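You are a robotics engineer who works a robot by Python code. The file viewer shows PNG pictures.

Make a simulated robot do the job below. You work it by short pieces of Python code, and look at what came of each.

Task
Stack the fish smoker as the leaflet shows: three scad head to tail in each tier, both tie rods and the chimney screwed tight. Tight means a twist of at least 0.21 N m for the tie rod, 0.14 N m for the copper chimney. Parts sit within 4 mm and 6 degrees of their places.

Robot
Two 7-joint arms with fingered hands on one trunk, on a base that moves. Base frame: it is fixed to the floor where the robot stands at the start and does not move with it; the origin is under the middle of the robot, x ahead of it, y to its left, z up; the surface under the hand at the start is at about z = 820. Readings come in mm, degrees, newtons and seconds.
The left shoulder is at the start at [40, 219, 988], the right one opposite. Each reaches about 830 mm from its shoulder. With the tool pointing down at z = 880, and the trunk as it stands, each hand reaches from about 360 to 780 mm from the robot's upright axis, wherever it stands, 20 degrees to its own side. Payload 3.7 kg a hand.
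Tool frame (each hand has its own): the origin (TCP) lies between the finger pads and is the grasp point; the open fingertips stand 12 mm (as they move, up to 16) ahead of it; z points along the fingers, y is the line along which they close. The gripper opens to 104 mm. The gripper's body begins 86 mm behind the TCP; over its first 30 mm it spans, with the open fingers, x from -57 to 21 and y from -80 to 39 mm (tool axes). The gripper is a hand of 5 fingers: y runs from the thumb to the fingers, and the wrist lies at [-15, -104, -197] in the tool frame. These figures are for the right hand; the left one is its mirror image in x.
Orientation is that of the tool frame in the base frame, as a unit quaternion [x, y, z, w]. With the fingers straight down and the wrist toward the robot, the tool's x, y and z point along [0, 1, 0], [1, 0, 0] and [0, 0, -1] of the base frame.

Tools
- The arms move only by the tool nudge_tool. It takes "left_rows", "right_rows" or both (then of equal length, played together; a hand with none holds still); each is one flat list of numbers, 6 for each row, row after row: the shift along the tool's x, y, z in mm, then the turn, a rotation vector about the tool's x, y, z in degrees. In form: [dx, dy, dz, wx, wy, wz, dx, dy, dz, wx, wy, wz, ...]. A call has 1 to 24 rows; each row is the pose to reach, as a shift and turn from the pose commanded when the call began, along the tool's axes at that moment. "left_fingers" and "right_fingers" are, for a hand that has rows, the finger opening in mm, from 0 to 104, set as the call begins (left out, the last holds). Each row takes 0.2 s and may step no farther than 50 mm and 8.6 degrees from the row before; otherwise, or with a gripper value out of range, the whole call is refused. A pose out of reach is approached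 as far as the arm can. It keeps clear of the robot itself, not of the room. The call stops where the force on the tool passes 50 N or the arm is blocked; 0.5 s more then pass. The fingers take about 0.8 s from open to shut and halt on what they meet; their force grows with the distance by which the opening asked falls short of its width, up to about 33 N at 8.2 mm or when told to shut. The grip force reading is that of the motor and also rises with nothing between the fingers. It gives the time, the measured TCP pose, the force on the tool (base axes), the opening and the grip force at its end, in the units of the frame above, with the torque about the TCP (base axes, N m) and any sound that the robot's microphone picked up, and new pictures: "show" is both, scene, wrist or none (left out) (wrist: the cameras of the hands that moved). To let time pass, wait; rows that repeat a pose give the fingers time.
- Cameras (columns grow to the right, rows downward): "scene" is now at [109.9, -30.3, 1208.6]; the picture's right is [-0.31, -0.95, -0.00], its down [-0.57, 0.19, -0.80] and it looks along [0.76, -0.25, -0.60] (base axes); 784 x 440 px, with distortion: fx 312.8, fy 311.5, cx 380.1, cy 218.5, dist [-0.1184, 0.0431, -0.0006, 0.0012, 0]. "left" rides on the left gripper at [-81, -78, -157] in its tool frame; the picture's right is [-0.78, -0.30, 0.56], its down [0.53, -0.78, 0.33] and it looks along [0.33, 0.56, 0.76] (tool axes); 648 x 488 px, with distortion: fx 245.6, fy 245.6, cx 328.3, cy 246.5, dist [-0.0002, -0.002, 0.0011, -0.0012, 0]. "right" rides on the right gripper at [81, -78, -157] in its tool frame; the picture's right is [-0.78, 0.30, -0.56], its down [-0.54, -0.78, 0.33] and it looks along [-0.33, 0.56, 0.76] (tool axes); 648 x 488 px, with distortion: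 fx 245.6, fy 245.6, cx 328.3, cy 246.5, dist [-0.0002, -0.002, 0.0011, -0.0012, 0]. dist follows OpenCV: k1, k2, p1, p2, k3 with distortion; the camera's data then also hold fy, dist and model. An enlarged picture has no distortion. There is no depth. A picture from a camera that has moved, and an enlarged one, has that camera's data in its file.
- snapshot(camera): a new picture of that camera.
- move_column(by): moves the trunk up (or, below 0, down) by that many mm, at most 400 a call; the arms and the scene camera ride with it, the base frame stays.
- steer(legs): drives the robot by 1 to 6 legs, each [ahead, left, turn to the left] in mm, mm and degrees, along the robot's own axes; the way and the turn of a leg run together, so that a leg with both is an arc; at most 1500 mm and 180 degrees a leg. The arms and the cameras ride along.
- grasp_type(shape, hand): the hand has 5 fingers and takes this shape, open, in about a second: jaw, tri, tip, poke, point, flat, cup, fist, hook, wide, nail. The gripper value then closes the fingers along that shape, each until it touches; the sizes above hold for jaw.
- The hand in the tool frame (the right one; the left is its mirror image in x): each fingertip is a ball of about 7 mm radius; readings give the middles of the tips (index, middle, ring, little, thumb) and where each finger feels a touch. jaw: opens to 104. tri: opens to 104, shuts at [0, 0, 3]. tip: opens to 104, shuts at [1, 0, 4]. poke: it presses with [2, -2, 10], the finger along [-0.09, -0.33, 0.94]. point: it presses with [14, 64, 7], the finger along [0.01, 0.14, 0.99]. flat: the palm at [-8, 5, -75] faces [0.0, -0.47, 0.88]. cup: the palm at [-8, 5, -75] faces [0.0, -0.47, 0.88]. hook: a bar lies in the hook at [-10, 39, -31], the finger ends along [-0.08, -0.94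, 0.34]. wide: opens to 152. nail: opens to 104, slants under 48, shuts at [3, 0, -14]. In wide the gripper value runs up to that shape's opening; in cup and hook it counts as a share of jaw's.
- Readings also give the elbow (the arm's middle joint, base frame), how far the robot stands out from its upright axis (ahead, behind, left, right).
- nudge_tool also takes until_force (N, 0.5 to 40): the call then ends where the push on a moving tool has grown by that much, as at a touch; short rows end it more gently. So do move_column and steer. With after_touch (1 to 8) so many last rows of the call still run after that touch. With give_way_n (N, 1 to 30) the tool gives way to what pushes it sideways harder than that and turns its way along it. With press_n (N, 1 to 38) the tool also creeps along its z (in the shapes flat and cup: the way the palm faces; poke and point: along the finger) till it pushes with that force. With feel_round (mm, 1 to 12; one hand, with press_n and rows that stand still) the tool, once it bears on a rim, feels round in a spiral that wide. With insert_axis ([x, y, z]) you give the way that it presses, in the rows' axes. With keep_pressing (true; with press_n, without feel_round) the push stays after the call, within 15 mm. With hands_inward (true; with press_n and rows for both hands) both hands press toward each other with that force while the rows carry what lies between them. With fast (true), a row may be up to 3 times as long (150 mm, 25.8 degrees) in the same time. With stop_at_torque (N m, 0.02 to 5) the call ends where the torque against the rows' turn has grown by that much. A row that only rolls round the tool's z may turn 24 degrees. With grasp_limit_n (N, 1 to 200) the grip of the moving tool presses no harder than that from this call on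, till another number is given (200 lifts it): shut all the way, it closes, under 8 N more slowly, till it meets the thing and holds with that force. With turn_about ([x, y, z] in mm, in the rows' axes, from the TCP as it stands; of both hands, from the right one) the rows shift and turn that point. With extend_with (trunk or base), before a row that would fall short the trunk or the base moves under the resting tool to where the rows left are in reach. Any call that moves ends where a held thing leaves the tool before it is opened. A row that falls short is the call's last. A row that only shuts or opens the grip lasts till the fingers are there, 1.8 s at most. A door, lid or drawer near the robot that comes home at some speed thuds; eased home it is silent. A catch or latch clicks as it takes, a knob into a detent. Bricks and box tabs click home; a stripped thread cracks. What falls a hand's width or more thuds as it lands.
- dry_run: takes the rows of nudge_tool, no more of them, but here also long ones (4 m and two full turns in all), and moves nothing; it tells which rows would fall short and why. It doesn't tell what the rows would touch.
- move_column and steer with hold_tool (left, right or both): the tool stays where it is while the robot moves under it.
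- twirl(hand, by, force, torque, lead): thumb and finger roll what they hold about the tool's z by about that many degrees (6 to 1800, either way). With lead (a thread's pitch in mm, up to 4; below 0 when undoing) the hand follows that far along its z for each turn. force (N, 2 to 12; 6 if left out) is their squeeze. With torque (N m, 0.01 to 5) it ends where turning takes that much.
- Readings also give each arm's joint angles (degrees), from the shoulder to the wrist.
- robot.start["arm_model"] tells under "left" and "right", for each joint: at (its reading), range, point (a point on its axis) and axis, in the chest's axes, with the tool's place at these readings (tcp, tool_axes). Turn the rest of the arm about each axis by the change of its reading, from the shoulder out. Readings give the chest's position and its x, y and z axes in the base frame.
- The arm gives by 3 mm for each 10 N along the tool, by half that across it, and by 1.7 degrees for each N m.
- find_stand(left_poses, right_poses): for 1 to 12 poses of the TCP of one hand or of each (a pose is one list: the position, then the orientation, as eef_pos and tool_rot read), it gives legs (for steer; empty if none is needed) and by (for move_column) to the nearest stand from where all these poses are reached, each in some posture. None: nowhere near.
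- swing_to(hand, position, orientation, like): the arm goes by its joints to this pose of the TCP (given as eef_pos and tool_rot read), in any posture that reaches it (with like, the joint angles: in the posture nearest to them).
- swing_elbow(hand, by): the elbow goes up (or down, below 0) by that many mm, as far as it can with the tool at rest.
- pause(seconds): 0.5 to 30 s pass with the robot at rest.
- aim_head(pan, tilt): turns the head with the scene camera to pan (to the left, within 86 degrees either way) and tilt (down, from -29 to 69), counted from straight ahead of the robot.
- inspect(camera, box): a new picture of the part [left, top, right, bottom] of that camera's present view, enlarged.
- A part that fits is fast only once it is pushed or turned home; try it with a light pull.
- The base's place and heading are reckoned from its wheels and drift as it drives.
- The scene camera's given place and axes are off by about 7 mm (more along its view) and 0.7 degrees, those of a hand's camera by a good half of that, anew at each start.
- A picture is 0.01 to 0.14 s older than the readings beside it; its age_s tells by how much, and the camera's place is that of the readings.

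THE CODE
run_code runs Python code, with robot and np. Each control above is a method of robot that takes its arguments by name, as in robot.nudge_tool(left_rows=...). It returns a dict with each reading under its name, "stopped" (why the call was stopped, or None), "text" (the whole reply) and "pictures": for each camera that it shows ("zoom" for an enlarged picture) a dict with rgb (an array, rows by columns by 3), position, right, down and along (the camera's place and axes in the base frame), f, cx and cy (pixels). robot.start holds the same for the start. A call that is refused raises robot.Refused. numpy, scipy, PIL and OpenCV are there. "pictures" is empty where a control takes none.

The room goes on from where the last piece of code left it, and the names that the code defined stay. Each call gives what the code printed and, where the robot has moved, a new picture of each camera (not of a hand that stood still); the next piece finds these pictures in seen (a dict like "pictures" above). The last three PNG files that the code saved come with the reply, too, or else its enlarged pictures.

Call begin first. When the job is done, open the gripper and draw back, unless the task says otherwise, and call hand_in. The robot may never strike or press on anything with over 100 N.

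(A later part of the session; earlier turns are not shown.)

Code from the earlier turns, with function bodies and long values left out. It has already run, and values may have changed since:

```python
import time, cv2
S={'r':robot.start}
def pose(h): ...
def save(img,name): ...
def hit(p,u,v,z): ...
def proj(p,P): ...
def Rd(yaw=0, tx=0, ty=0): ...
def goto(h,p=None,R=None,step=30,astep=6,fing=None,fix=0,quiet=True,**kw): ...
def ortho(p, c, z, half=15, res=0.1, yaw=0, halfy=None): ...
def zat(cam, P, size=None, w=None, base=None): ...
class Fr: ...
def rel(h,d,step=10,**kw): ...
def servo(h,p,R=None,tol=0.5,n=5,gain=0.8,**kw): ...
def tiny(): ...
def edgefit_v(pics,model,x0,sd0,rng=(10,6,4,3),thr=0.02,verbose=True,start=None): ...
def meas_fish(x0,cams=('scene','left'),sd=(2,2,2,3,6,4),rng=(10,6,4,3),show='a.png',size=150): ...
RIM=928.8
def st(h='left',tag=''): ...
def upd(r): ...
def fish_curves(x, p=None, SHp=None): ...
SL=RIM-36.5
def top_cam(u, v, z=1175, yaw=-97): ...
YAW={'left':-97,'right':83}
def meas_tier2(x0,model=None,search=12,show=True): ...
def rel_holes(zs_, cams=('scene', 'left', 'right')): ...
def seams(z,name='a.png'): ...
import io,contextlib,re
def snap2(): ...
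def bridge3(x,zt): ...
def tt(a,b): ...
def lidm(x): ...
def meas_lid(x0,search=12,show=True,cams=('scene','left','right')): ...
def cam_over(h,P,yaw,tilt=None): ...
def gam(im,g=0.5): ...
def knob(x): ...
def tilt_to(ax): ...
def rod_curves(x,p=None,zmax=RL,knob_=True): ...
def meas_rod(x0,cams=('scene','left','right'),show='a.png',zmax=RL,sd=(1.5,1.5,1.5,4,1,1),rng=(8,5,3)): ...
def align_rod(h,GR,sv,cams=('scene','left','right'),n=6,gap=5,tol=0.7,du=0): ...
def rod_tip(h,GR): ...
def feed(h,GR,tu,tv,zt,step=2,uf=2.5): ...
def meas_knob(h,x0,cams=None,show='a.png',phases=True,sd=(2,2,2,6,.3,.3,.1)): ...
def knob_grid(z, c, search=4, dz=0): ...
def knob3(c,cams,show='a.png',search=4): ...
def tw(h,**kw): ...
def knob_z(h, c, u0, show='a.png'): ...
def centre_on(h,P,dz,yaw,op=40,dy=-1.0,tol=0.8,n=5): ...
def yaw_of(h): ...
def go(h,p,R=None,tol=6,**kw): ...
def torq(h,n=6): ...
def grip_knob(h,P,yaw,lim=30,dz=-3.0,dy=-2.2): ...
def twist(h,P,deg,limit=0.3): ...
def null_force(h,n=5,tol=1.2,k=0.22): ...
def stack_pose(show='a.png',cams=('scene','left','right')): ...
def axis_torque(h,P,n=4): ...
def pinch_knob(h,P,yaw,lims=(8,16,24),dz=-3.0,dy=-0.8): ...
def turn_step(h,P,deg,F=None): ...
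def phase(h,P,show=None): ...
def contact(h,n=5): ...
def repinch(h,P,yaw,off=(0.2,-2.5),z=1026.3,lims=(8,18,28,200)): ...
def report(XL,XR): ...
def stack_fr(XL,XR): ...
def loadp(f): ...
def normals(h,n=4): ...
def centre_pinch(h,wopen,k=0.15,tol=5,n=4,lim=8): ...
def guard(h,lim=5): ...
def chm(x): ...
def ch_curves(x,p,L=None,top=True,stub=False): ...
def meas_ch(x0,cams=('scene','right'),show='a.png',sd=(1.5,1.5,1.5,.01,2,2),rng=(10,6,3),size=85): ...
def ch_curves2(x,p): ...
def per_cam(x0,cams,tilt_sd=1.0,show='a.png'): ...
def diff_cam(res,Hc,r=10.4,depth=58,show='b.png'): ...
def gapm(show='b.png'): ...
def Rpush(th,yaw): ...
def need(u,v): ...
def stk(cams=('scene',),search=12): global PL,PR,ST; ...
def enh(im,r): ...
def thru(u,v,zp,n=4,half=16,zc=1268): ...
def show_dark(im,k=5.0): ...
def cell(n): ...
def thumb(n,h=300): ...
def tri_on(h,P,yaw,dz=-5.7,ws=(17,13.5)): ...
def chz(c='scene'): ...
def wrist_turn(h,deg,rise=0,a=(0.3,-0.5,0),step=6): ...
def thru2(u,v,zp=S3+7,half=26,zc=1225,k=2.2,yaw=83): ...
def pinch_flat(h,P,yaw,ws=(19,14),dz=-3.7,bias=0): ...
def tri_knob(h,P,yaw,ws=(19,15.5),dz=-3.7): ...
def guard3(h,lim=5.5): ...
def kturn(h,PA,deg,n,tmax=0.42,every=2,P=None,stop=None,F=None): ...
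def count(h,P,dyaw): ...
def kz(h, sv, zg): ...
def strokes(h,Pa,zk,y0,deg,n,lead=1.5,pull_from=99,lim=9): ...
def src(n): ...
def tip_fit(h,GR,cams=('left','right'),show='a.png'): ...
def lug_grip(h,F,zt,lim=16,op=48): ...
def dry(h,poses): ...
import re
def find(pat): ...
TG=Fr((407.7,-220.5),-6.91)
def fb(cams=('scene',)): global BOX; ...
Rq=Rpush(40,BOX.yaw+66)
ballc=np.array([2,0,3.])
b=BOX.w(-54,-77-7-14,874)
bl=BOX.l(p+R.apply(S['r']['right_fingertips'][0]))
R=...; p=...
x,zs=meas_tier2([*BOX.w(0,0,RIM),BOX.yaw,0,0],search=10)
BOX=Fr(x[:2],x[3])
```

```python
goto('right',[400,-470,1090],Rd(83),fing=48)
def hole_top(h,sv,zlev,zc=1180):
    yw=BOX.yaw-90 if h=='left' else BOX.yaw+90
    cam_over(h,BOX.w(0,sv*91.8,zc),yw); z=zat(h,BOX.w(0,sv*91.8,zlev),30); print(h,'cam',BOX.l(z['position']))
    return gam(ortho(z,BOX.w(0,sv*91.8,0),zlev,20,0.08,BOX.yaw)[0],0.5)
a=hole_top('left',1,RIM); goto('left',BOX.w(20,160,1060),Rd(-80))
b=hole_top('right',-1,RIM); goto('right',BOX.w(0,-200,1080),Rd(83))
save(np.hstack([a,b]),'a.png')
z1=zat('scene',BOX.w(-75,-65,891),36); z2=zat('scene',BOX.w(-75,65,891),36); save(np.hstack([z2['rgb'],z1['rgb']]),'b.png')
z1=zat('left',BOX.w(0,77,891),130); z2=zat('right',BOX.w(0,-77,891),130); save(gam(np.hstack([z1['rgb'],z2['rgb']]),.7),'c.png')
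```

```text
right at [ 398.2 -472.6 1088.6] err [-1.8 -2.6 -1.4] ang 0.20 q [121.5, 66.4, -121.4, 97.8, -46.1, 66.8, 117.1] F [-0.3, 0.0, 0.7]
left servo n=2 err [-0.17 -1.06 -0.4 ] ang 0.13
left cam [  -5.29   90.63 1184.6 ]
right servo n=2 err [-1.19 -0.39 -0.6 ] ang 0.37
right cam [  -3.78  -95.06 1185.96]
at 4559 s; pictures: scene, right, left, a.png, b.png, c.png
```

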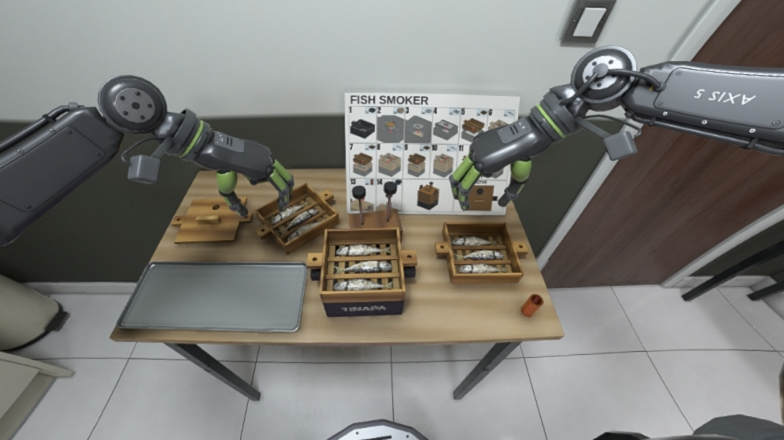

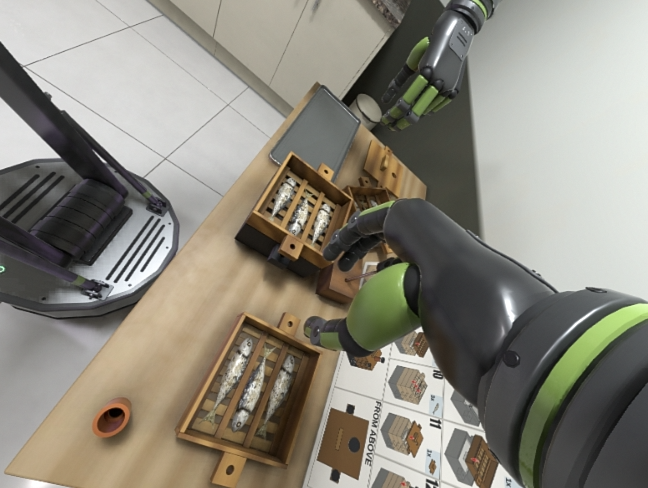

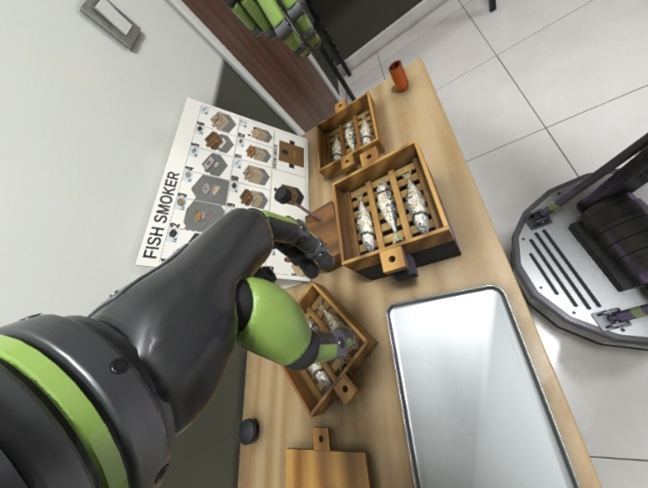

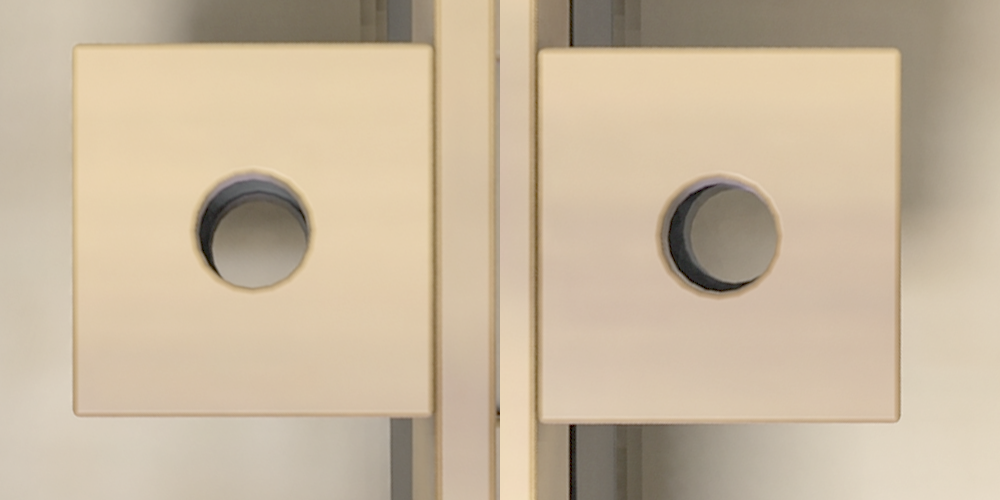

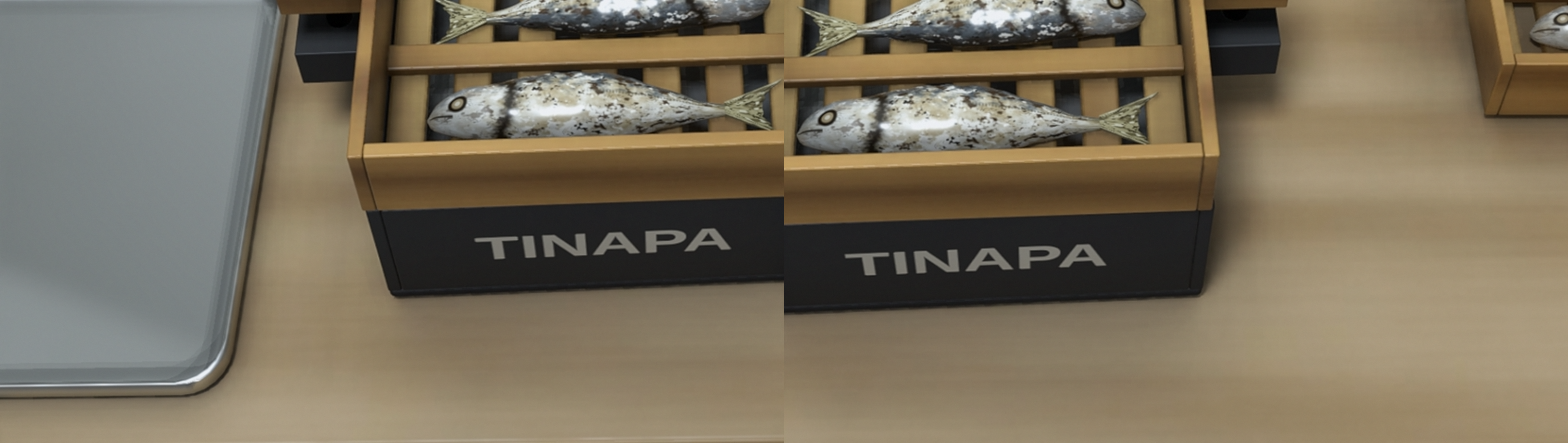

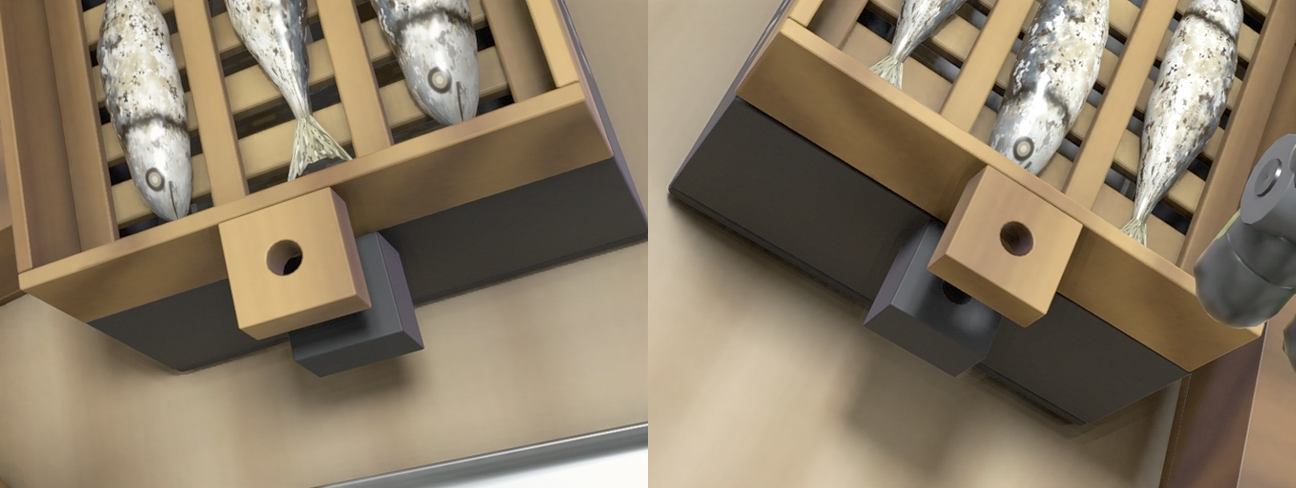

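```python
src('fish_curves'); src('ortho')
BOX=Fr(BOX.w(0.3,-0.2,0)[:2],BOX.yaw+0.1)
def grid_off(z,S_,F=None):
    # where the tier's slats and dividers lie in this picture, against the frame F
    F=F or BOX; res=0.16; o=[]
    for ax,zz,E in ((1,S_,[s*(21.28*k+e) for s in (1,-1) for k in range(3) for e in (6.4,14.9)]),(0,S_+6,[16.3,25.7,-16.3,-25.7])):
        im=ortho(z,F.w(0,0,0),zz,64,res,F.yaw,64)[0].astype(np.float32).mean(2); ok=cv2.erode((im>0).astype(np.uint8),np.ones((9,9)))
        g=np.abs(cv2.Sobel(cv2.GaussianBlur(np.log(im+25),(0,0),1.2),cv2.CV_32F,ax,1-ax))*ok; n=im.shape[0]; c=64-(np.arange(n))*res; r_=[]
        for part in (slice(20,n//2),slice(n//2,n-20)):
            pr=g[part].mean(0) if ax==1 else g[:,part].mean(1)
            ds=np.arange(-4,4,0.05); sc=[np.interp(np.array(E)+d,c[::-1],pr[::-1]).sum() for d in ds]; r_.append(ds[np.argmax(sc)])
        o.append(r_)
    dv=np.mean(o[0]); du=np.mean(o[1]); dy=np.degrees(-(o[1][0]-o[1][1])/61)
    return du,dv,dy
FX={}
def fish_rel(S_,cam='left',lanes=((42,1),(0,-1),(-42,1)),show='a.png',F=None,res=0.2):
    F=F or BOX; z=zat(cam,F.w(0,0,S_+5),160); du,dv,dy=grid_off(z,S_,F); T=Fr(F.w(du,dv,0)[:2],F.yaw+dy); out={}
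    print('grid off %.1f %.1f yaw %.2f'%(du,dv,dy),'cam',F.l(z['position']))
    im=ortho(z,T.w(0,0,0),S_+5,62,res,T.yaw,70)[0].copy()
    for u,hd in lanes:
        best=None
        for su in (-2.5,0,2.5):
          for sv in (-3,0,3):
            b=io.StringIO()
            with contextlib.redirect_stdout(b): x=edgefit_v([z],fish_curves,np.array([*T.w(u+su,sv,S_),T.yaw+90*hd,0,0]),(2,2,.05,2,.1,.1),rng=(7,4,3))
            s=int(re.findall(r'inl (\d+)',b.getvalue())[-1])
            if best is None or s>best[0]: best=(s,x)
        x=best[1]; l=T.l(x[:3]); e=np.array([l[0]-u,l[1],(x[3]-T.yaw-90*hd+180)%360-180]); out[u]=e
        print(' lane %+d: du %.1f dv %.1f yaw %.1f  inl %d'%(u,*e,best[0]))
        for xx,col in ((x,(255,0,0)),([*T.w(u,0,S_),T.yaw+90*hd,0,0],(0,255,0))):
            for C in fish_curves(xx,z):
                for a,b_,_ in np.array([T.l(hit(z,*uv,S_+5)) for uv in proj(z,C)]): cv2.circle(im,(int((70-b_)/res*16),int((62-(a))/res*16)),16,col,-1,cv2.LINE_AA,4)
    if show: save(im,show)
    return out
top_cam(-5,35,z=1190,yaw=BOX.yaw-90); YAW['left']=BOX.yaw-90
E=fish_rel(SL)
```

```text
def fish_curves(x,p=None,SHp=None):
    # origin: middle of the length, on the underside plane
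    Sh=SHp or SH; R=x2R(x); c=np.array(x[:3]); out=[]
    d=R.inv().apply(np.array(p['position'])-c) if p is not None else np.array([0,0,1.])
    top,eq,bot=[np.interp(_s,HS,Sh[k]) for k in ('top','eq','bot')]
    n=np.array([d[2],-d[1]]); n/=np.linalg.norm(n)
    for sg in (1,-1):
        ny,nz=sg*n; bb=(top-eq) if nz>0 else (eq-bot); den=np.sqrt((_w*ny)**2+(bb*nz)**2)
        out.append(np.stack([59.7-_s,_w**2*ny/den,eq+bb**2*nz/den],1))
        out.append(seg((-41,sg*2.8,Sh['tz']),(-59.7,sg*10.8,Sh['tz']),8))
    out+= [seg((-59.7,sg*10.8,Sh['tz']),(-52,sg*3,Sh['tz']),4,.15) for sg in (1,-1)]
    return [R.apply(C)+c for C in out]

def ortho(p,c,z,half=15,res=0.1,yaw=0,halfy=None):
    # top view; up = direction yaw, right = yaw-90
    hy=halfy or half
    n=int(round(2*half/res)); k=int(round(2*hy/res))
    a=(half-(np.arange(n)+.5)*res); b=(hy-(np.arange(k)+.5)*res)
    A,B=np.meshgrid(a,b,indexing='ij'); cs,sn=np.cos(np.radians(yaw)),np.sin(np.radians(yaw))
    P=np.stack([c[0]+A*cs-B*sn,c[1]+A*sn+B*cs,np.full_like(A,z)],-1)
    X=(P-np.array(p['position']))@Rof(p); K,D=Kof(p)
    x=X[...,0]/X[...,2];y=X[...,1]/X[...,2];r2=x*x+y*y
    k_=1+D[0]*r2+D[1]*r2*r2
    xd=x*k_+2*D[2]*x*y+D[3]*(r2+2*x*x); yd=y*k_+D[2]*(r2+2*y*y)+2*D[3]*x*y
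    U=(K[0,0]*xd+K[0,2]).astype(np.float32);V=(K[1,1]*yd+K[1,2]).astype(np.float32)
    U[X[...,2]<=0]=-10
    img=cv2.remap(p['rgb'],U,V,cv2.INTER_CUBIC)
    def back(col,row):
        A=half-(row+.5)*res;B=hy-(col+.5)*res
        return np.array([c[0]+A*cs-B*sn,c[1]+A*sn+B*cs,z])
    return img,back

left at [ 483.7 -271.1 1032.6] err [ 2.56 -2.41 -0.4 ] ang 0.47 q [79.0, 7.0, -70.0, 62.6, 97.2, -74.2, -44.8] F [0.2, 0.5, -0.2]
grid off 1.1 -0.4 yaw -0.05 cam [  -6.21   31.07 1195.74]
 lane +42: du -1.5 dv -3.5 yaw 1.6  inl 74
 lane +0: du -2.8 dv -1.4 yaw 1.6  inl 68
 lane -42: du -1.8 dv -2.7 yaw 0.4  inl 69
at 4562 s; pictures: scene, left, a.png
```

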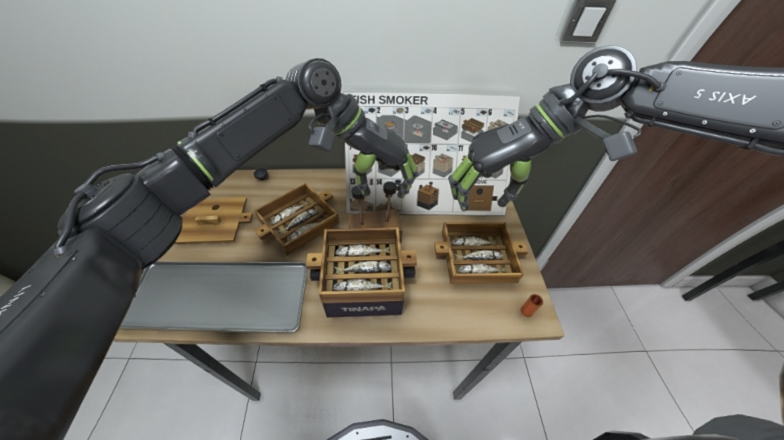

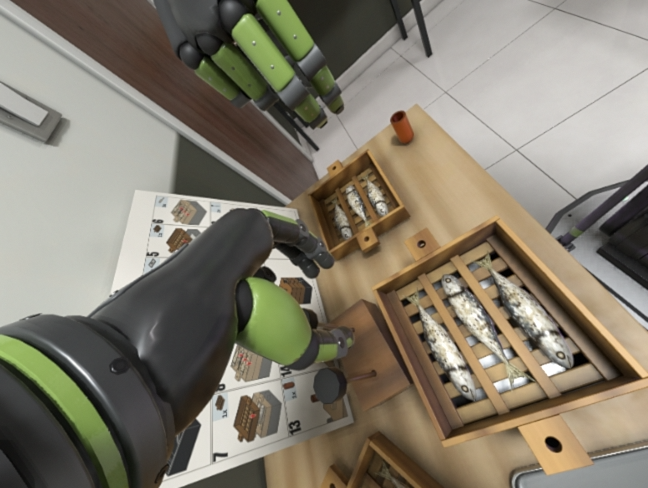

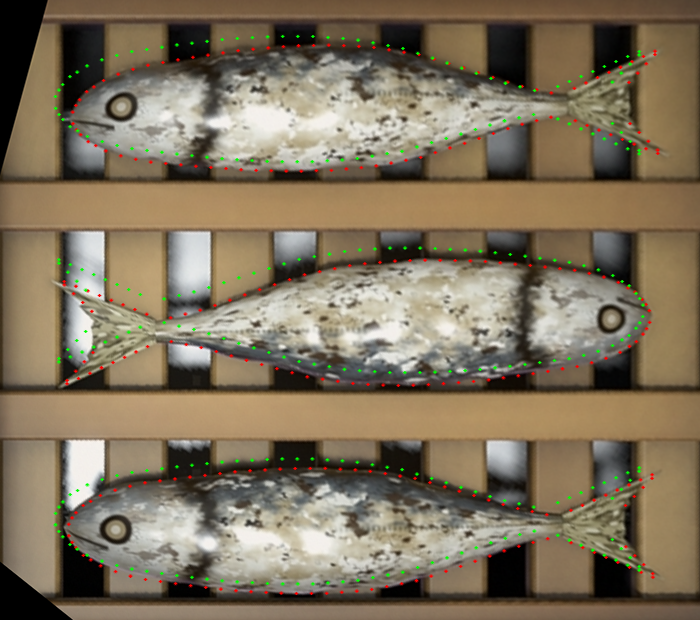

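```python
def fish3(u,hd,S_,e,cams=('scene','left','right'),show=None):
    b=io.StringIO()
    with contextlib.redirect_stdout(b): x,zs=meas_fish(np.array([*BOX.w(u+e[0],e[1],S_),BOX.yaw+90*hd+e[2],0,0]),cams,sd=(2,2,.3,2,.3,.3),rng=(8,5,3),show=show)
    l=BOX.l(x[:3]); return np.array([l[0]-u,l[1],(x[3]-BOX.yaw-90*hd+180)%360-180])
def onto_fish(u,hd,S_,e,op=14):
    R=Rd(BOX.yaw-90); vv=e[1]+hd*12; uu=u+e[0]-np.radians(e[2])*hd*12
    goto('left',BOX.w(uu,vv,S_+75),R,fing=op,step=15)
    goto('left',BOX.w(uu,vv,S_+38),R,step=6,until_force=2.5)
    with contextlib.redirect_stdout(io.StringIO()): servo('left',BOX.w(uu,vv,S_+30),R,tol=0.6,n=6,until_force=2.5)
    upd(robot.pause(seconds=0.5)); m=fish3(u,hd,S_,e); bias=m-e; print('above',BOX.l(pose('left')[0])-[uu,vv,S_],'bias',np.round(bias,1))
    r=rel('left',[0,0,-11],step=1.0,until_force=1.6); upd(robot.pause(seconds=0.5)); t=S['r'].get('left_touch')
    m=fish3(u,hd,S_,m); print('down',BOX.l(pose('left')[0])-[uu,vv,S_],'F',S['r']['left_mean force'],[bool(a) for a in t] if t else None,'fish',np.round(m-bias,1))
    return m,bias
def slide(du,dv,dyaw=0,pn=2.0,n=5):
    p,R=pose('left'); d=R.inv().apply(BOX.R.apply([du,dv,0])); w=R.inv().apply([0,0,dyaw])
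    rows=[np.r_[d*k/n,w*k/n] for k in range(1,n+1)]
    r=upd(robot.nudge_tool(left_rows=[float(x) for x in np.concatenate(rows)],press_n=pn)); t=r.get('left_touch')
    print('  asked %.1f %.1f moved'%(du,dv),BOX.R.inv().apply(pose('left')[0]-p),'F',r['left_wrist_force'],[bool(a) for a in t] if t else None)
goto('right',BOX.w(10,-165,RIM+105),Rd(BOX.yaw+90))
m,bias=onto_fish(0,-1,SL,E[0])
e=m-bias; slide(-e[0],-e[1],-e[2]*0.7); m=fish3(0,-1,SL,m-e*.7,show='a.png'); print(np.round(m-bias,1))
```

```text
right at [ 403.  -383.7 1037.4] err [-0.81  0.14  3.6 ] ang 0.36 q [115.8, 55.9, -123.7, 103.9, -47.9, 50.4, 123.5] F [-0.9, 0.2, 0.7]
above [-0.28 -0.94 30.3 ] bias [ 0.1  0.5 -0.3]
STOP stopped in row 8 (left hand): the force on the tool changed by as much as was asked; the commanded pose now lies on the row's line, as far along as the tool got
down [ 2.2 -0.6 26. ] F [0.11, 0.0, 0.53] None fish [-2.8 -1.6  2. ]
  asked 2.8 1.6 moved [ 1.14  0.71 -2.5 ] F [-0.8, 0.3, 3.9] [True, True, False, False, False]
[-1.6 -0.8  1.7]
at 4576 s; pictures: scene, right, left, a.png
```

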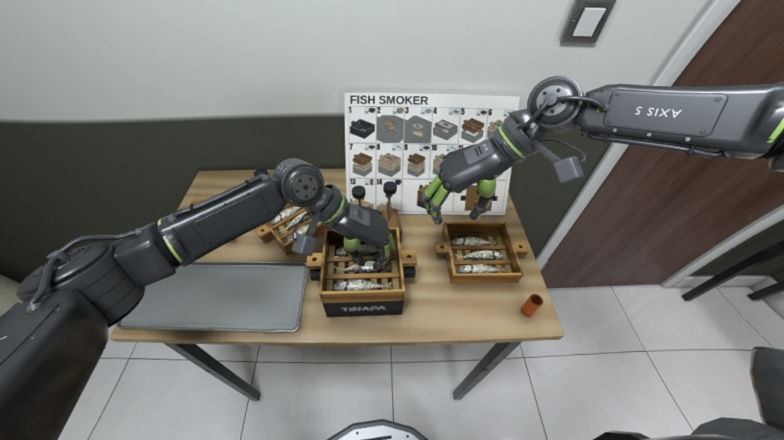

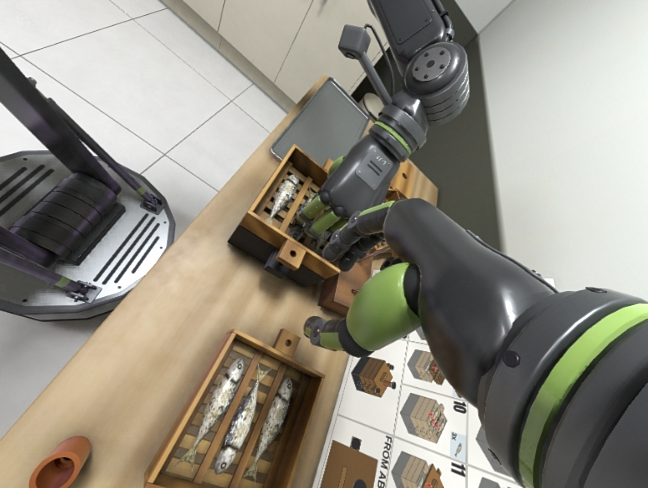

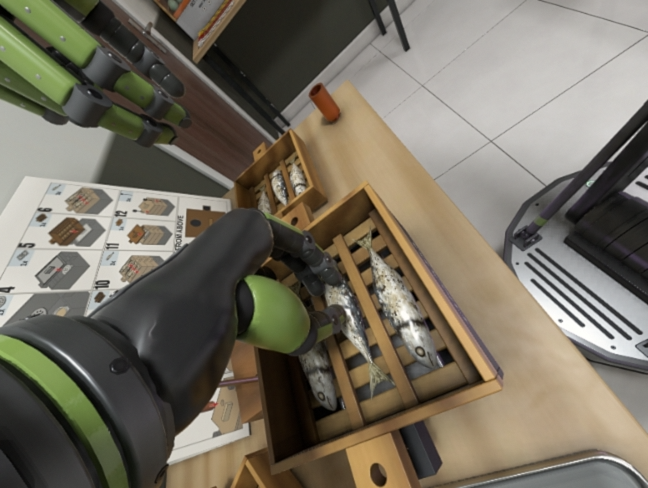

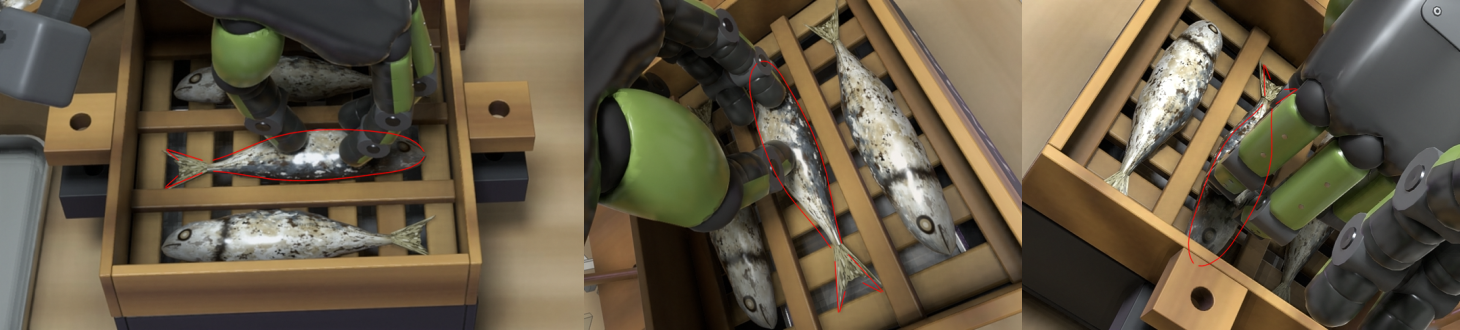

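```python
def centre_fish(u,hd,S_,m,bias,n=6,tol=0.6):
    for k in range(n):
        e=m-bias
        if np.hypot(e[0],e[1])<tol: break
        g=min(1,2.2/np.hypot(e[0],e[1])); slide(-e[0]*g,-e[1]*g,-np.clip(e[2]*0.5,-1,1)); m=fish3(u,hd,S_,m-e*.4*[1,1,0]); print('  fish',np.round(m-bias,1))
    rel('left',[0,0,7],step=1.5); upd(robot.pause(seconds=0.5)); m=fish3(u,hd,S_,m); print('released',np.round(m-bias,1)); return m
m=centre_fish(0,-1,SL,m,bias)
rel('left',[0,0,45],step=12)
top_cam(-5,35,z=1190,yaw=BOX.yaw-90); E=fish_rel(SL)
```

```text
asked 1.6 0.8 moved [1.78 0.27 0.7 ] F [0.1, -0.1, 2.8] [True, False, False, False, False]
  fish [-1.4 -0.9  2.2]
  asked 1.4 0.9 moved [ 0.32  1.94 -1.9 ] F [-1.0, -0.1, 1.3] [True, True, False, False, False]
  fish [0.3 0.7 1.6]
  asked -0.3 -0.7 moved [ 1.84 -1.43  1.7 ] F [0.0, 0.1, 0.6] [False, True, False, False, False]
  fish [0.  0.2 1.8]
released [-0.7  0.1  2.1]
grid off 0.9 -0.7 yaw 0.09 cam [  -8.59   35.89 1193.03]
 lane +42: du -1.5 dv -3.8 yaw 1.5  inl 70
 lane +0: du -0.3 dv 0.4 yaw 1.2  inl 68
 lane -42: du -1.4 dv -2.7 yaw 0.2  inl 67
at 4586 s; pictures: scene, left, a.png
```

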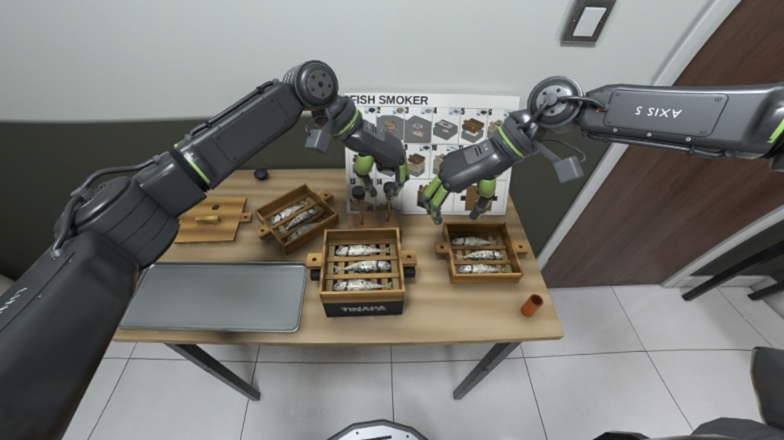

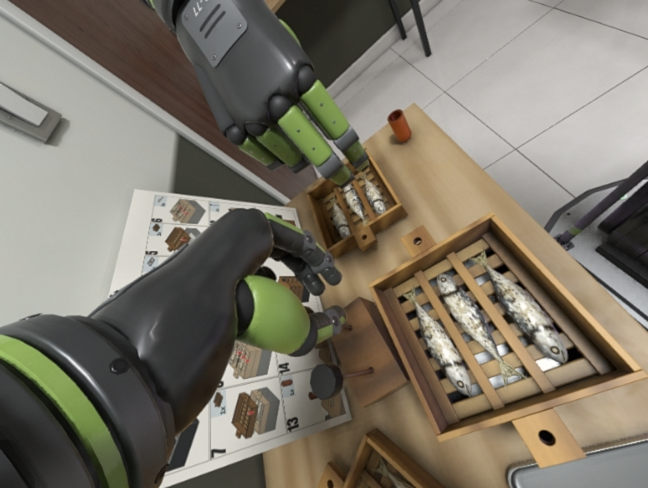

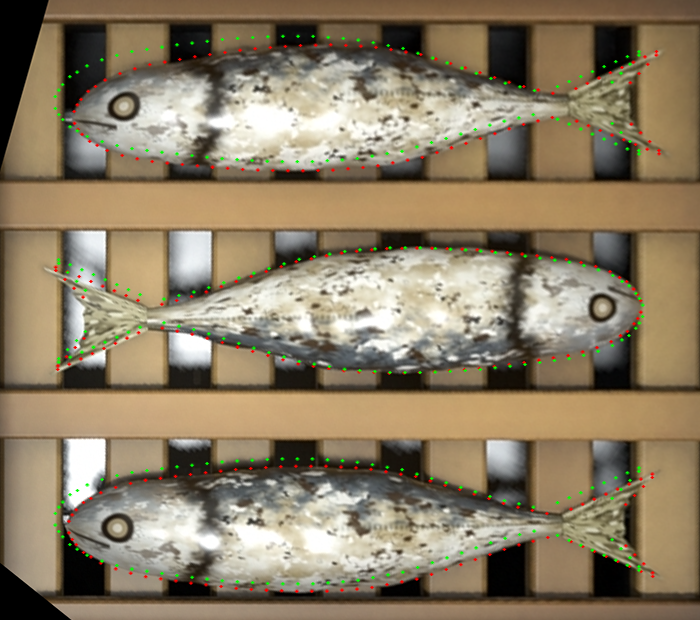

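```python
for u in (42,-42):
    m,bias=onto_fish(u,1,SL,E[u]); m=centre_fish(u,1,SL,m,bias,n=8); rel('left',[0,0,45],step=12)
top_cam(-5,35,z=1190,yaw=BOX.yaw-90); E=fish_rel(SL)
```

```text
above [ 0.06  0.42 31.3 ] bias [ 0.3  0.7 -0.1]
STOP stopped in row 10 (left hand): the force on the tool changed by as much as was asked; the commanded pose now lies on the row's line, as far along as the tool got
down [-0.04 -2.81 26.4 ] F [-0.03, -0.06, -0.26] None fish [-1.  -4.4  1.1]
  asked 0.5 2.1 moved [ 1.83  3.99 -1.3 ] F [1.4, -0.6, 2.9] [False, True, False, False, True]
  fish [-1.7 -2.9  1.4]
  asked 1.1 1.9 moved [-0.95  0.51 -1.3 ] F [-1.1, -0.3, 0.9] [False, False, False, False, True]
  fish [-2.  -2.8  0.7]
  asked 1.3 1.8 moved [0.99 2.2  0.2 ] F [-1.1, 0.0, 2.4] [False, False, False, False, True]
  fish [-0.9 -2.6  0.1]
  asked 0.7 2.1 moved [1.07 1.41 0.9 ] F [-0.8, -0.4, 2.8] [False, False, False, False, True]
  fish [-1.1 -1.4 -0.6]
  asked 1.1 1.4 moved [ 1.48  2.35 -0.6 ] F [0.6, 0.7, 2.0] [False, True, False, False, True]
  fish [-0.7 -1.5 -2. ]
  asked 0.7 1.5 moved [1.39 0.13 0.  ] F [-0.6, -0.4, 2.1] [True, True, False, False, False]
  fish [ 0.6 -0.9 -1.9]
  asked -0.6 0.9 moved [-0.28  2.89 -0.7 ] F [-0.9, -0.6, 2.4] [True, True, False, False, True]
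  fish [ 0.4 -0.1 -1.5]
released [ 0.   0.7 -1.4]
above [ 0.31  0.7  30.3 ] bias [ 0.2  0.7 -0.5]
STOP stopped in row 10 (left hand): the force on the tool changed by as much as was asked; the commanded pose now lies on the row's line, as far along as the tool got
down [ 0.99  0.97 25.5 ] F [0.03, 0.18, 0.37] None fish [-1.4 -2.8  0.2]
  asked 1.0 2.0 moved [-0.46  0.66 -1.2 ] F [-0.7, -0.4, 3.3] [False, False, False, False, True]
  fish [-0.7 -2.4  0.1]
  asked 0.7 2.1 moved [ 1.98  2.4  -0.7 ] F [-0.4, 0.3, 2.0] [False, True, False, False, True]
  fish [-0.5 -2.3  0. ]
  asked 0.5 2.1 moved [ 0.33  2.84 -0.1 ] F [0.7, 0.7, 1.7] [False, False, False, False, True]
  fish [-1.  -1.2  0.3]
  asked 1.0 1.2 moved [ 0.65  1.57 -0.4 ] F [-0.4, 0.0, 1.5] [True, False, False, False, False]
  fish [-0.8 -1.5 -0.3]
  asked 0.8 1.5 moved [ 0.43 -0.26  0.6 ] F [-0.5, -0.3, 2.1] [True, False, False, False, False]
  fish [-0.1 -1.4 -1.5]
  asked 0.1 1.4 moved [-0.6   2.05  0.1 ] F [0.4, -0.9, 1.4] [True, True, False, False, False]
  fish [ 1.2  1.6 -1. ]
  asked -1.2 -1.6 moved [-1.29 -1.23 -0.6 ] F [0.2, -0.7, 3.1] [True, False, False, False, True]
  fish [-0.5  1.6 -1.3]
  asked 0.5 -1.6 moved [ 1.39 -1.98  0.6 ] F [0.0, 0.0, 2.6] [False, False, False, False, True]
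  fish [-0.8  1.5 -1.2]
released [-1.4  2.1 -1.7]
grid off 0.5 -0.5 yaw 0.19 cam [ -11.51   35.71 1194.49]
 lane +42: du -1.1 dv 1.2 yaw -1.4  inl 73
 lane +0: du -0.3 dv 0.4 yaw 1.1  inl 65
 lane -42: du -1.9 dv 0.4 yaw -1.1  inl 57
at 4640 s; pictures: scene, left, a.png
```

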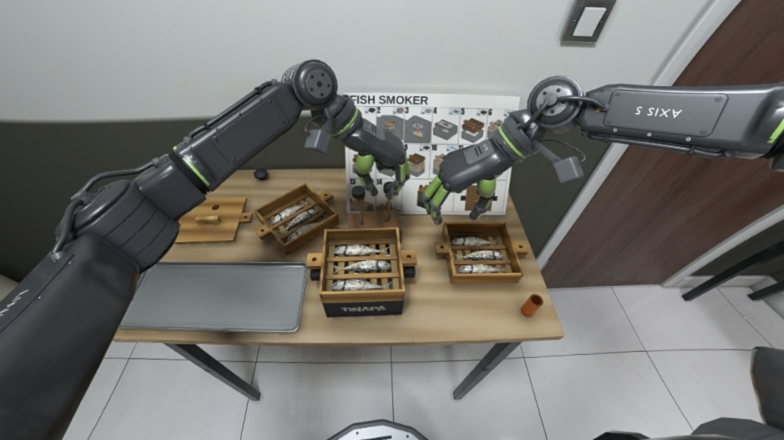

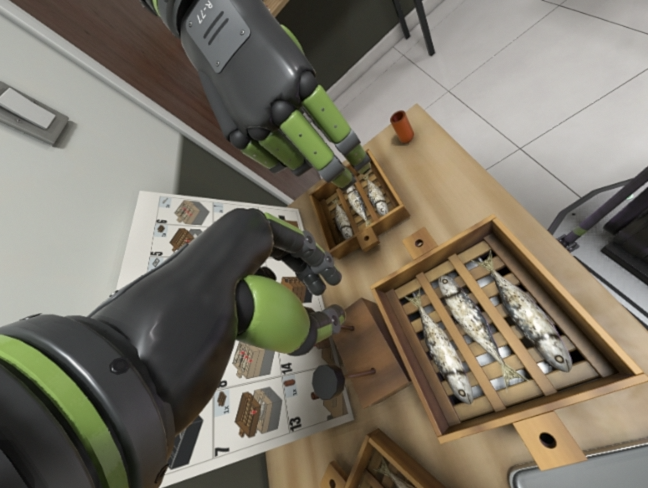

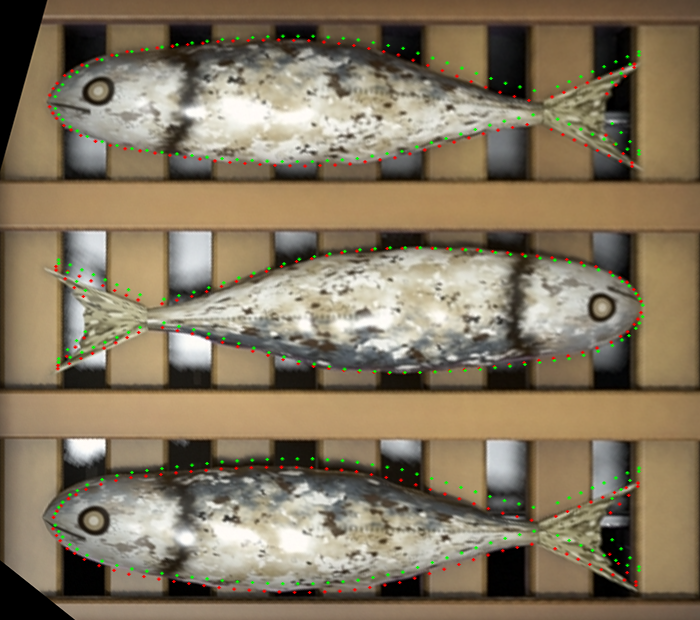

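```python
def onto_fish(u,hd,S_,e,op=14,a=None):
    a=a if a is not None else (25 if hd>0 else 8)
    R=Rd(BOX.yaw-90); vv=e[1]+hd*a; uu=u+e[0]-np.radians(e[2])*(hd*a-14)
    goto('left',BOX.w(uu,vv,S_+75),R,fing=op,step=15)
    goto('left',BOX.w(uu,vv,S_+38),R,step=6,until_force=2.5)
    with contextlib.redirect_stdout(io.StringIO()): servo('left',BOX.w(uu,vv,S_+29),R,tol=0.7,n=6,until_force=2.5)
    upd(robot.pause(seconds=0.5)); m=fish3(u,hd,S_,e); m=fish3(u,hd,S_,m); bias=m-e; print('above',BOX.l(pose('left')[0])-[uu,vv,S_],'bias',np.round(bias,1))
    with contextlib.redirect_stdout(io.StringIO()): r=rel('left',[0,0,-9],step=1.0,until_force=1.6)
    upd(robot.pause(seconds=0.5)); t=S['r'].get('left_touch')
    m=fish3(u,hd,S_,m); print('down',BOX.l(pose('left')[0])-[uu,vv,S_],'F',S['r']['left_mean force'],[bool(a) for a in t] if t else None,'fish',np.round(m-bias,1))
    return m,bias
def centre_fish(u,hd,S_,m,bias,n=6,tol=0.7,pn=2.0):
    over=np.array([-0.5*np.sign((m-bias)[0])*(abs((m-bias)[0])>0.8),0,0])
    for k in range(n):
        e=m-bias-over
        if np.hypot(e[0],e[1])<tol: break
        g=min(0.9,2.0/np.hypot(e[0],e[1])); slide(-e[0]*g,-e[1]*g,-np.clip(e[2]*0.5,-1,1),pn=pn); m=fish3(u,hd,S_,m-e*.4*[1,1,0]); m=fish3(u,hd,S_,m); print('  fish',np.round(m-bias,1))
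    rel('left',[0,0,7],step=1.5); upd(robot.pause(seconds=0.5)); m=fish3(u,hd,S_,m); print('released',np.round(m-bias,1)); return m
_fr=fish_rel
def fish_rel(S_,cam='left',lanes=((42,1),(0,-1),(-42,1)),show='a.png',F=None,res=0.2):
    F=F or BOX; z=zat(cam,F.w(0,0,S_+5),160); du,dv,dy=grid_off(z,S_,F); T=Fr(F.w(du,dv,0)[:2],F.yaw+dy); out={}
    print('grid off %.1f %.1f yaw %.2f'%(du,dv,dy),'cam',F.l(z['position']))
    im=ortho(z,T.w(0,0,0),S_+5,62,res,T.yaw,70)[0].copy()
    for u,hd in lanes:
        c=[]
        def fit(x0):
            b=io.StringIO()
            with contextlib.redirect_stdout(b): x=edgefit_v([z],fish_curves,x0,(4,4,.05,3,.1,.1),rng=(6,4,3))
            return int(re.findall(r'inl (\d+)',b.getvalue())[-1]),x
        for su in (-3,0,3):
            for sv in (-4.5,-3,-1.5,0,1.5,3): c.append(fit(np.array([*T.w(u+su,sv,S_),T.yaw+90*hd,0,0])))
        c.sort(key=lambda a:-a[0]); c=[fit(a[1]) for a in c[:4]]; c.sort(key=lambda a:-a[0]); best=c[0]
        x=best[1]; l=T.l(x[:3]); e=np.array([l[0]-u,l[1],(x[3]-T.yaw-90*hd+180)%360-180]); out[u]=e
        print(' lane %+d: du %.1f dv %.1f yaw %.1f  inl %d'%(u,*e,best[0]))
        for xx,col in ((x,(255,0,0)),([*T.w(u,0,S_),T.yaw+90*hd,0,0],(0,255,0))):
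            for C in fish_curves(xx,z):
                for a,b_,_ in np.array([T.l(hit(z,*uv,S_+5)) for uv in proj(z,C)]): cv2.circle(im,(int((70-b_)/res*16),int((62-(a))/res*16)),16,col,-1,cv2.LINE_AA,4)
    if show: save(im,show)
    return out
E=fish_rel(SL,show=None); E[-42][1]=1.9
for u in (-42,):
    m,bias=onto_fish(u,1,SL,E[u]); m=centre_fish(u,1,SL,m,bias,n=7); rel('left',[0,0,45],step=12)
top_cam(-5,35,z=1190,yaw=BOX.yaw-90); E=fish_rel(SL)
```

```text
grid off 0.5 -0.5 yaw 0.19 cam [ -11.51   35.71 1194.49]
 lane +42: du -1.1 dv 1.1 yaw -1.4  inl 72
 lane +0: du -0.6 dv 0.5 yaw 1.7  inl 65
 lane -42: du -0.2 dv 1.9 yaw -0.3  inl 49
above [ 0.48  0.39 31.2 ] bias [-0.3 -0.3 -1.6]
down [-0.07  0.84 25.3 ] F [0.2, 0.25, 0.03] None fish [-1.1  2.4 -0.6]
  asked 1.1 -1.7 moved [ 2.35 -3.59 -0.1 ] F [-0.3, -0.3, 3.2] [True, False, False, False, False]
  fish [ 0.5  3.  -0.3]
  asked 0.0 -2.0 moved [-0.65 -0.56 -0.9 ] F [0.3, 0.1, 0.6] [False, True, False, False, False]
  fish [1.4 2.7 1. ]
  asked -0.7 -1.9 moved [-0.63 -2.87  0.  ] F [-0.2, 0.0, 1.4] [True, False, False, False, False]
  fish [-0.5  1.1  0.7]
  asked 0.9 -1.0 moved [ 0.44  0.64 -0.2 ] F [-0.5, 0.5, 2.3] [True, True, False, False, False]
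  fish [0.5 1.  1.1]
  asked -0.0 -0.9 moved [ 0.63 -1.35  0.6 ] F [0.1, 0.5, 2.8] [True, True, False, False, False]
  fish [0.2 0.6 1. ]
  asked 0.3 -0.6 moved [-0.05 -0.51  0.4 ] F [0.2, -0.2, 2.4] [True, True, False, False, False]
  fish [-0.4  0.6  0.9]
  asked 0.8 -0.6 moved [ 0.79 -0.93 -0.5 ] F [0.5, -1.3, 3.0] [True, True, False, False, False]
  fish [0.4 1.4 1.4]
released [0.7 1.2 1.4]
grid off 2.1 -0.7 yaw 0.28 cam [  -9.7    32.87 1195.94]
 lane +42: du -1.1 dv 1.1 yaw -1.4  inl 72
 lane +0: du -0.5 dv 0.4 yaw 1.5  inl 65
 lane -42: du -0.7 dv 0.6 yaw -0.1  inl 69
at 4668 s; pictures: scene, a.png
```

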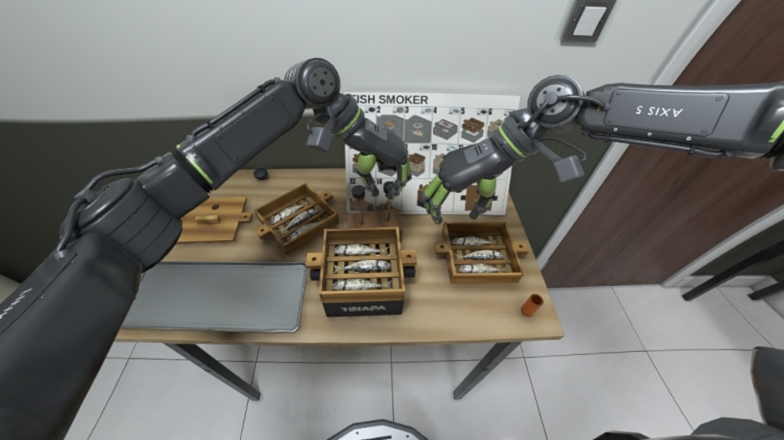

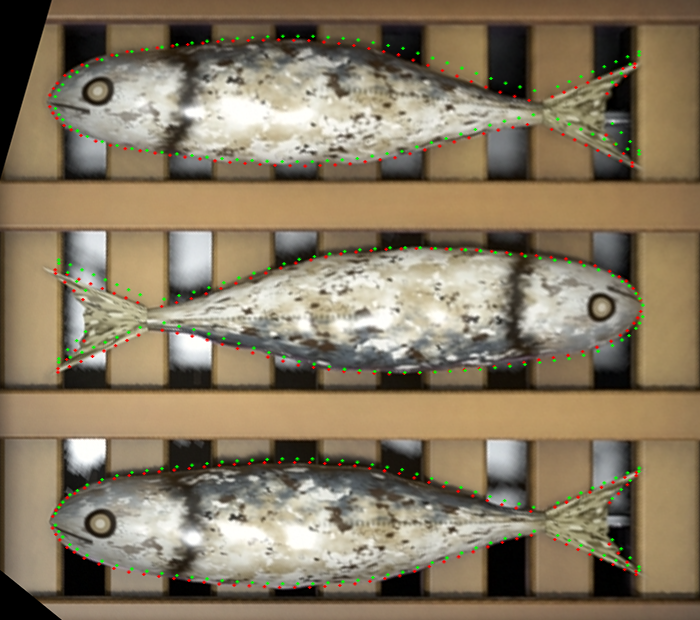

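```python
rel_holes([RIM,891.5],cams=('scene','right'))
goto('right',[400,-470,1090],Rd(83))
a=hole_top('left',1,RIM); goto('left',BOX.w(20,160,1060),Rd(-80))
b=hole_top('right',-1,RIM); goto('right',BOX.w(0,-200,1080),Rd(83))
save(np.hstack([a,b]),'a.png')
```

```text
scene L ['929:(1.0,0.2) s0.93', '892:(0.4,-0.3) s0.54']
scene R ['929:(1.0,0.4) s0.78', '892:(1.3,-0.2) s0.52']
right R ['929:(-0.5,0.4) s1.00', '892:-']
right at [ 398.7 -467.3 1092.5] err [-1.3  2.7  2.5] ang 0.33 q [121.9, 66.0, -121.0, 98.2, -45.8, 66.6, 117.7] F [0.4, 1.2, 0.0]
left servo n=2 err [ 0.56 -0.38  1.3 ] ang 0.16
left cam [  -3.61   89.61 1185.3 ]
right at [ 490.8 -244.5 1020.7] err [ 1.9 -4.4 -2.3] ang 0.44 q [104.4, 27.5, -117.0, 79.6, -42.8, 46.7, 126.5] F [-0.6, 0.0, 1.0]
right servo n=2 err [-0.6  1.3  0.9] ang 0.48
right cam [  -4.32  -95.07 1185.05]
right at [ 387.9 -415.5 1080.1] err [-2.62  2.23  0.1 ] ang 0.41 q [122.2, 62.4, -123.1, 105.2, -47.2, 58.3, 124.8] F [-0.3, -0.4, 0.3]
at 4684 s; pictures: scene, right, left, a.png
```

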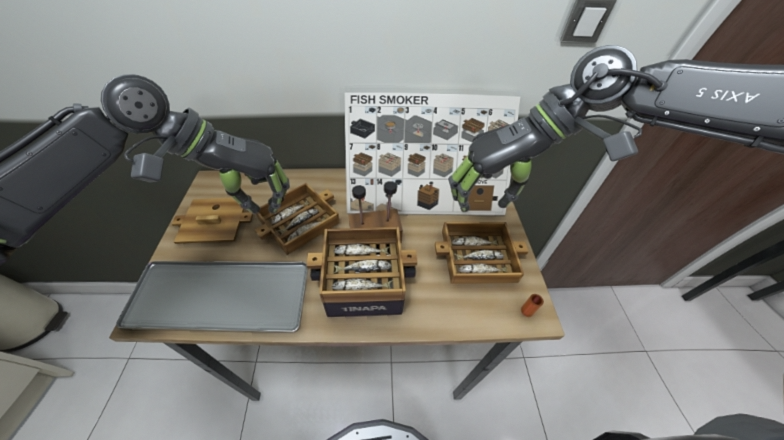

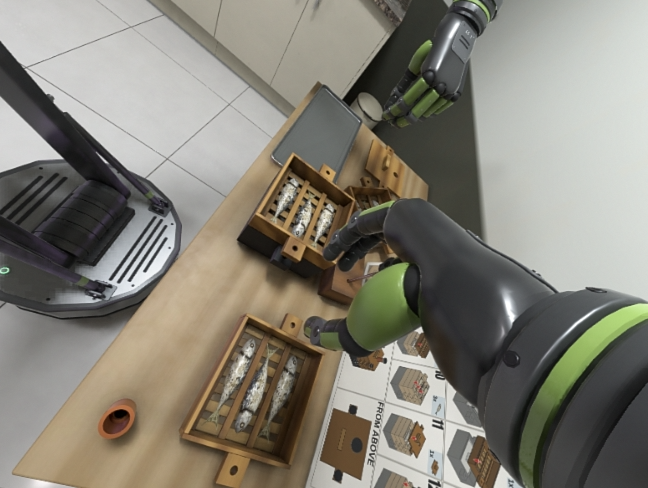

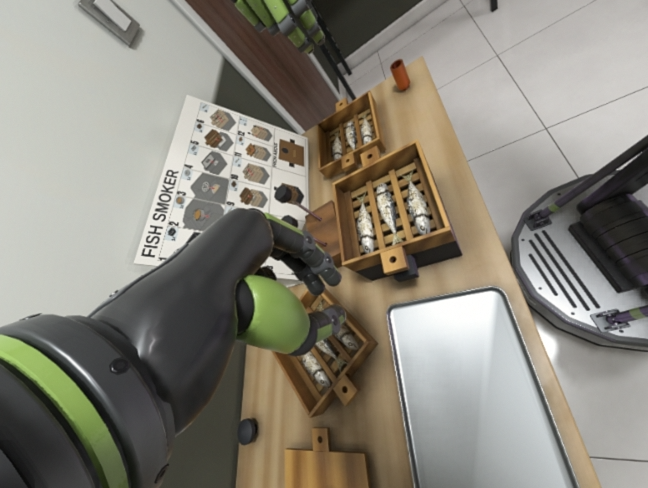

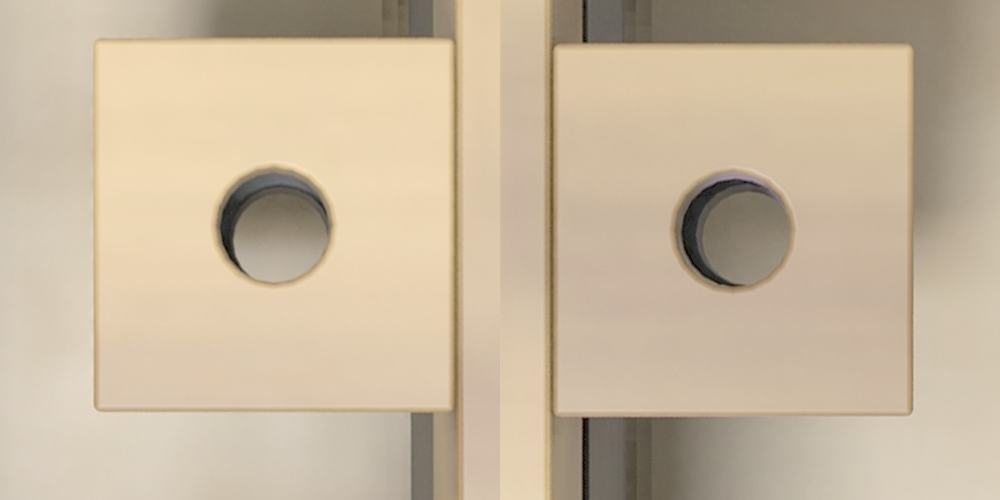

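```python
goto('right',BOX.w(10,-175,RIM+110),Rd(BOX.yaw+90))
m,bias=onto_fish(42,1,SL,E[42],a=22); m=centre_fish(42,1,SL,m,bias,n=5); rel('left',[0,0,45],step=12)
top_cam(-5,35,z=1190,yaw=BOX.yaw-90); E=fish_rel(SL)
```

```text
above [-0.05  0.12 28.9 ] bias [ 1.1  0.6 -0. ]
down [ 0.12  0.44 26.  ] F [0.24, 0.04, 0.4] None fish [-1.7  1.2 -1.4]
  asked 1.8 -1.0 moved [ 0.95 -0.51 -2.3 ] F [-1.4, -0.3, 2.4] [True, True, False, False, False]
  fish [-2.   1.  -1.3]
  asked 1.8 -0.8 moved [ 1.81 -1.03  0.8 ] F [-0.4, 0.5, 2.2] [True, True, False, False, False]
  fish [ 0.1  0.5 -0.6]
released [ 0.2  0.8 -0.5]
grid off 1.1 -0.1 yaw 0.19 cam [  -9.42   34.06 1194.22]
 lane +42: du 0.3 dv 0.6 yaw -0.8  inl 73
 lane +0: du -0.6 dv 0.5 yaw 1.6  inl 64
 lane -42: du -0.7 dv 0.5 yaw -0.2  inl 68
at 4705 s; pictures: scene, right, left, a.png
```

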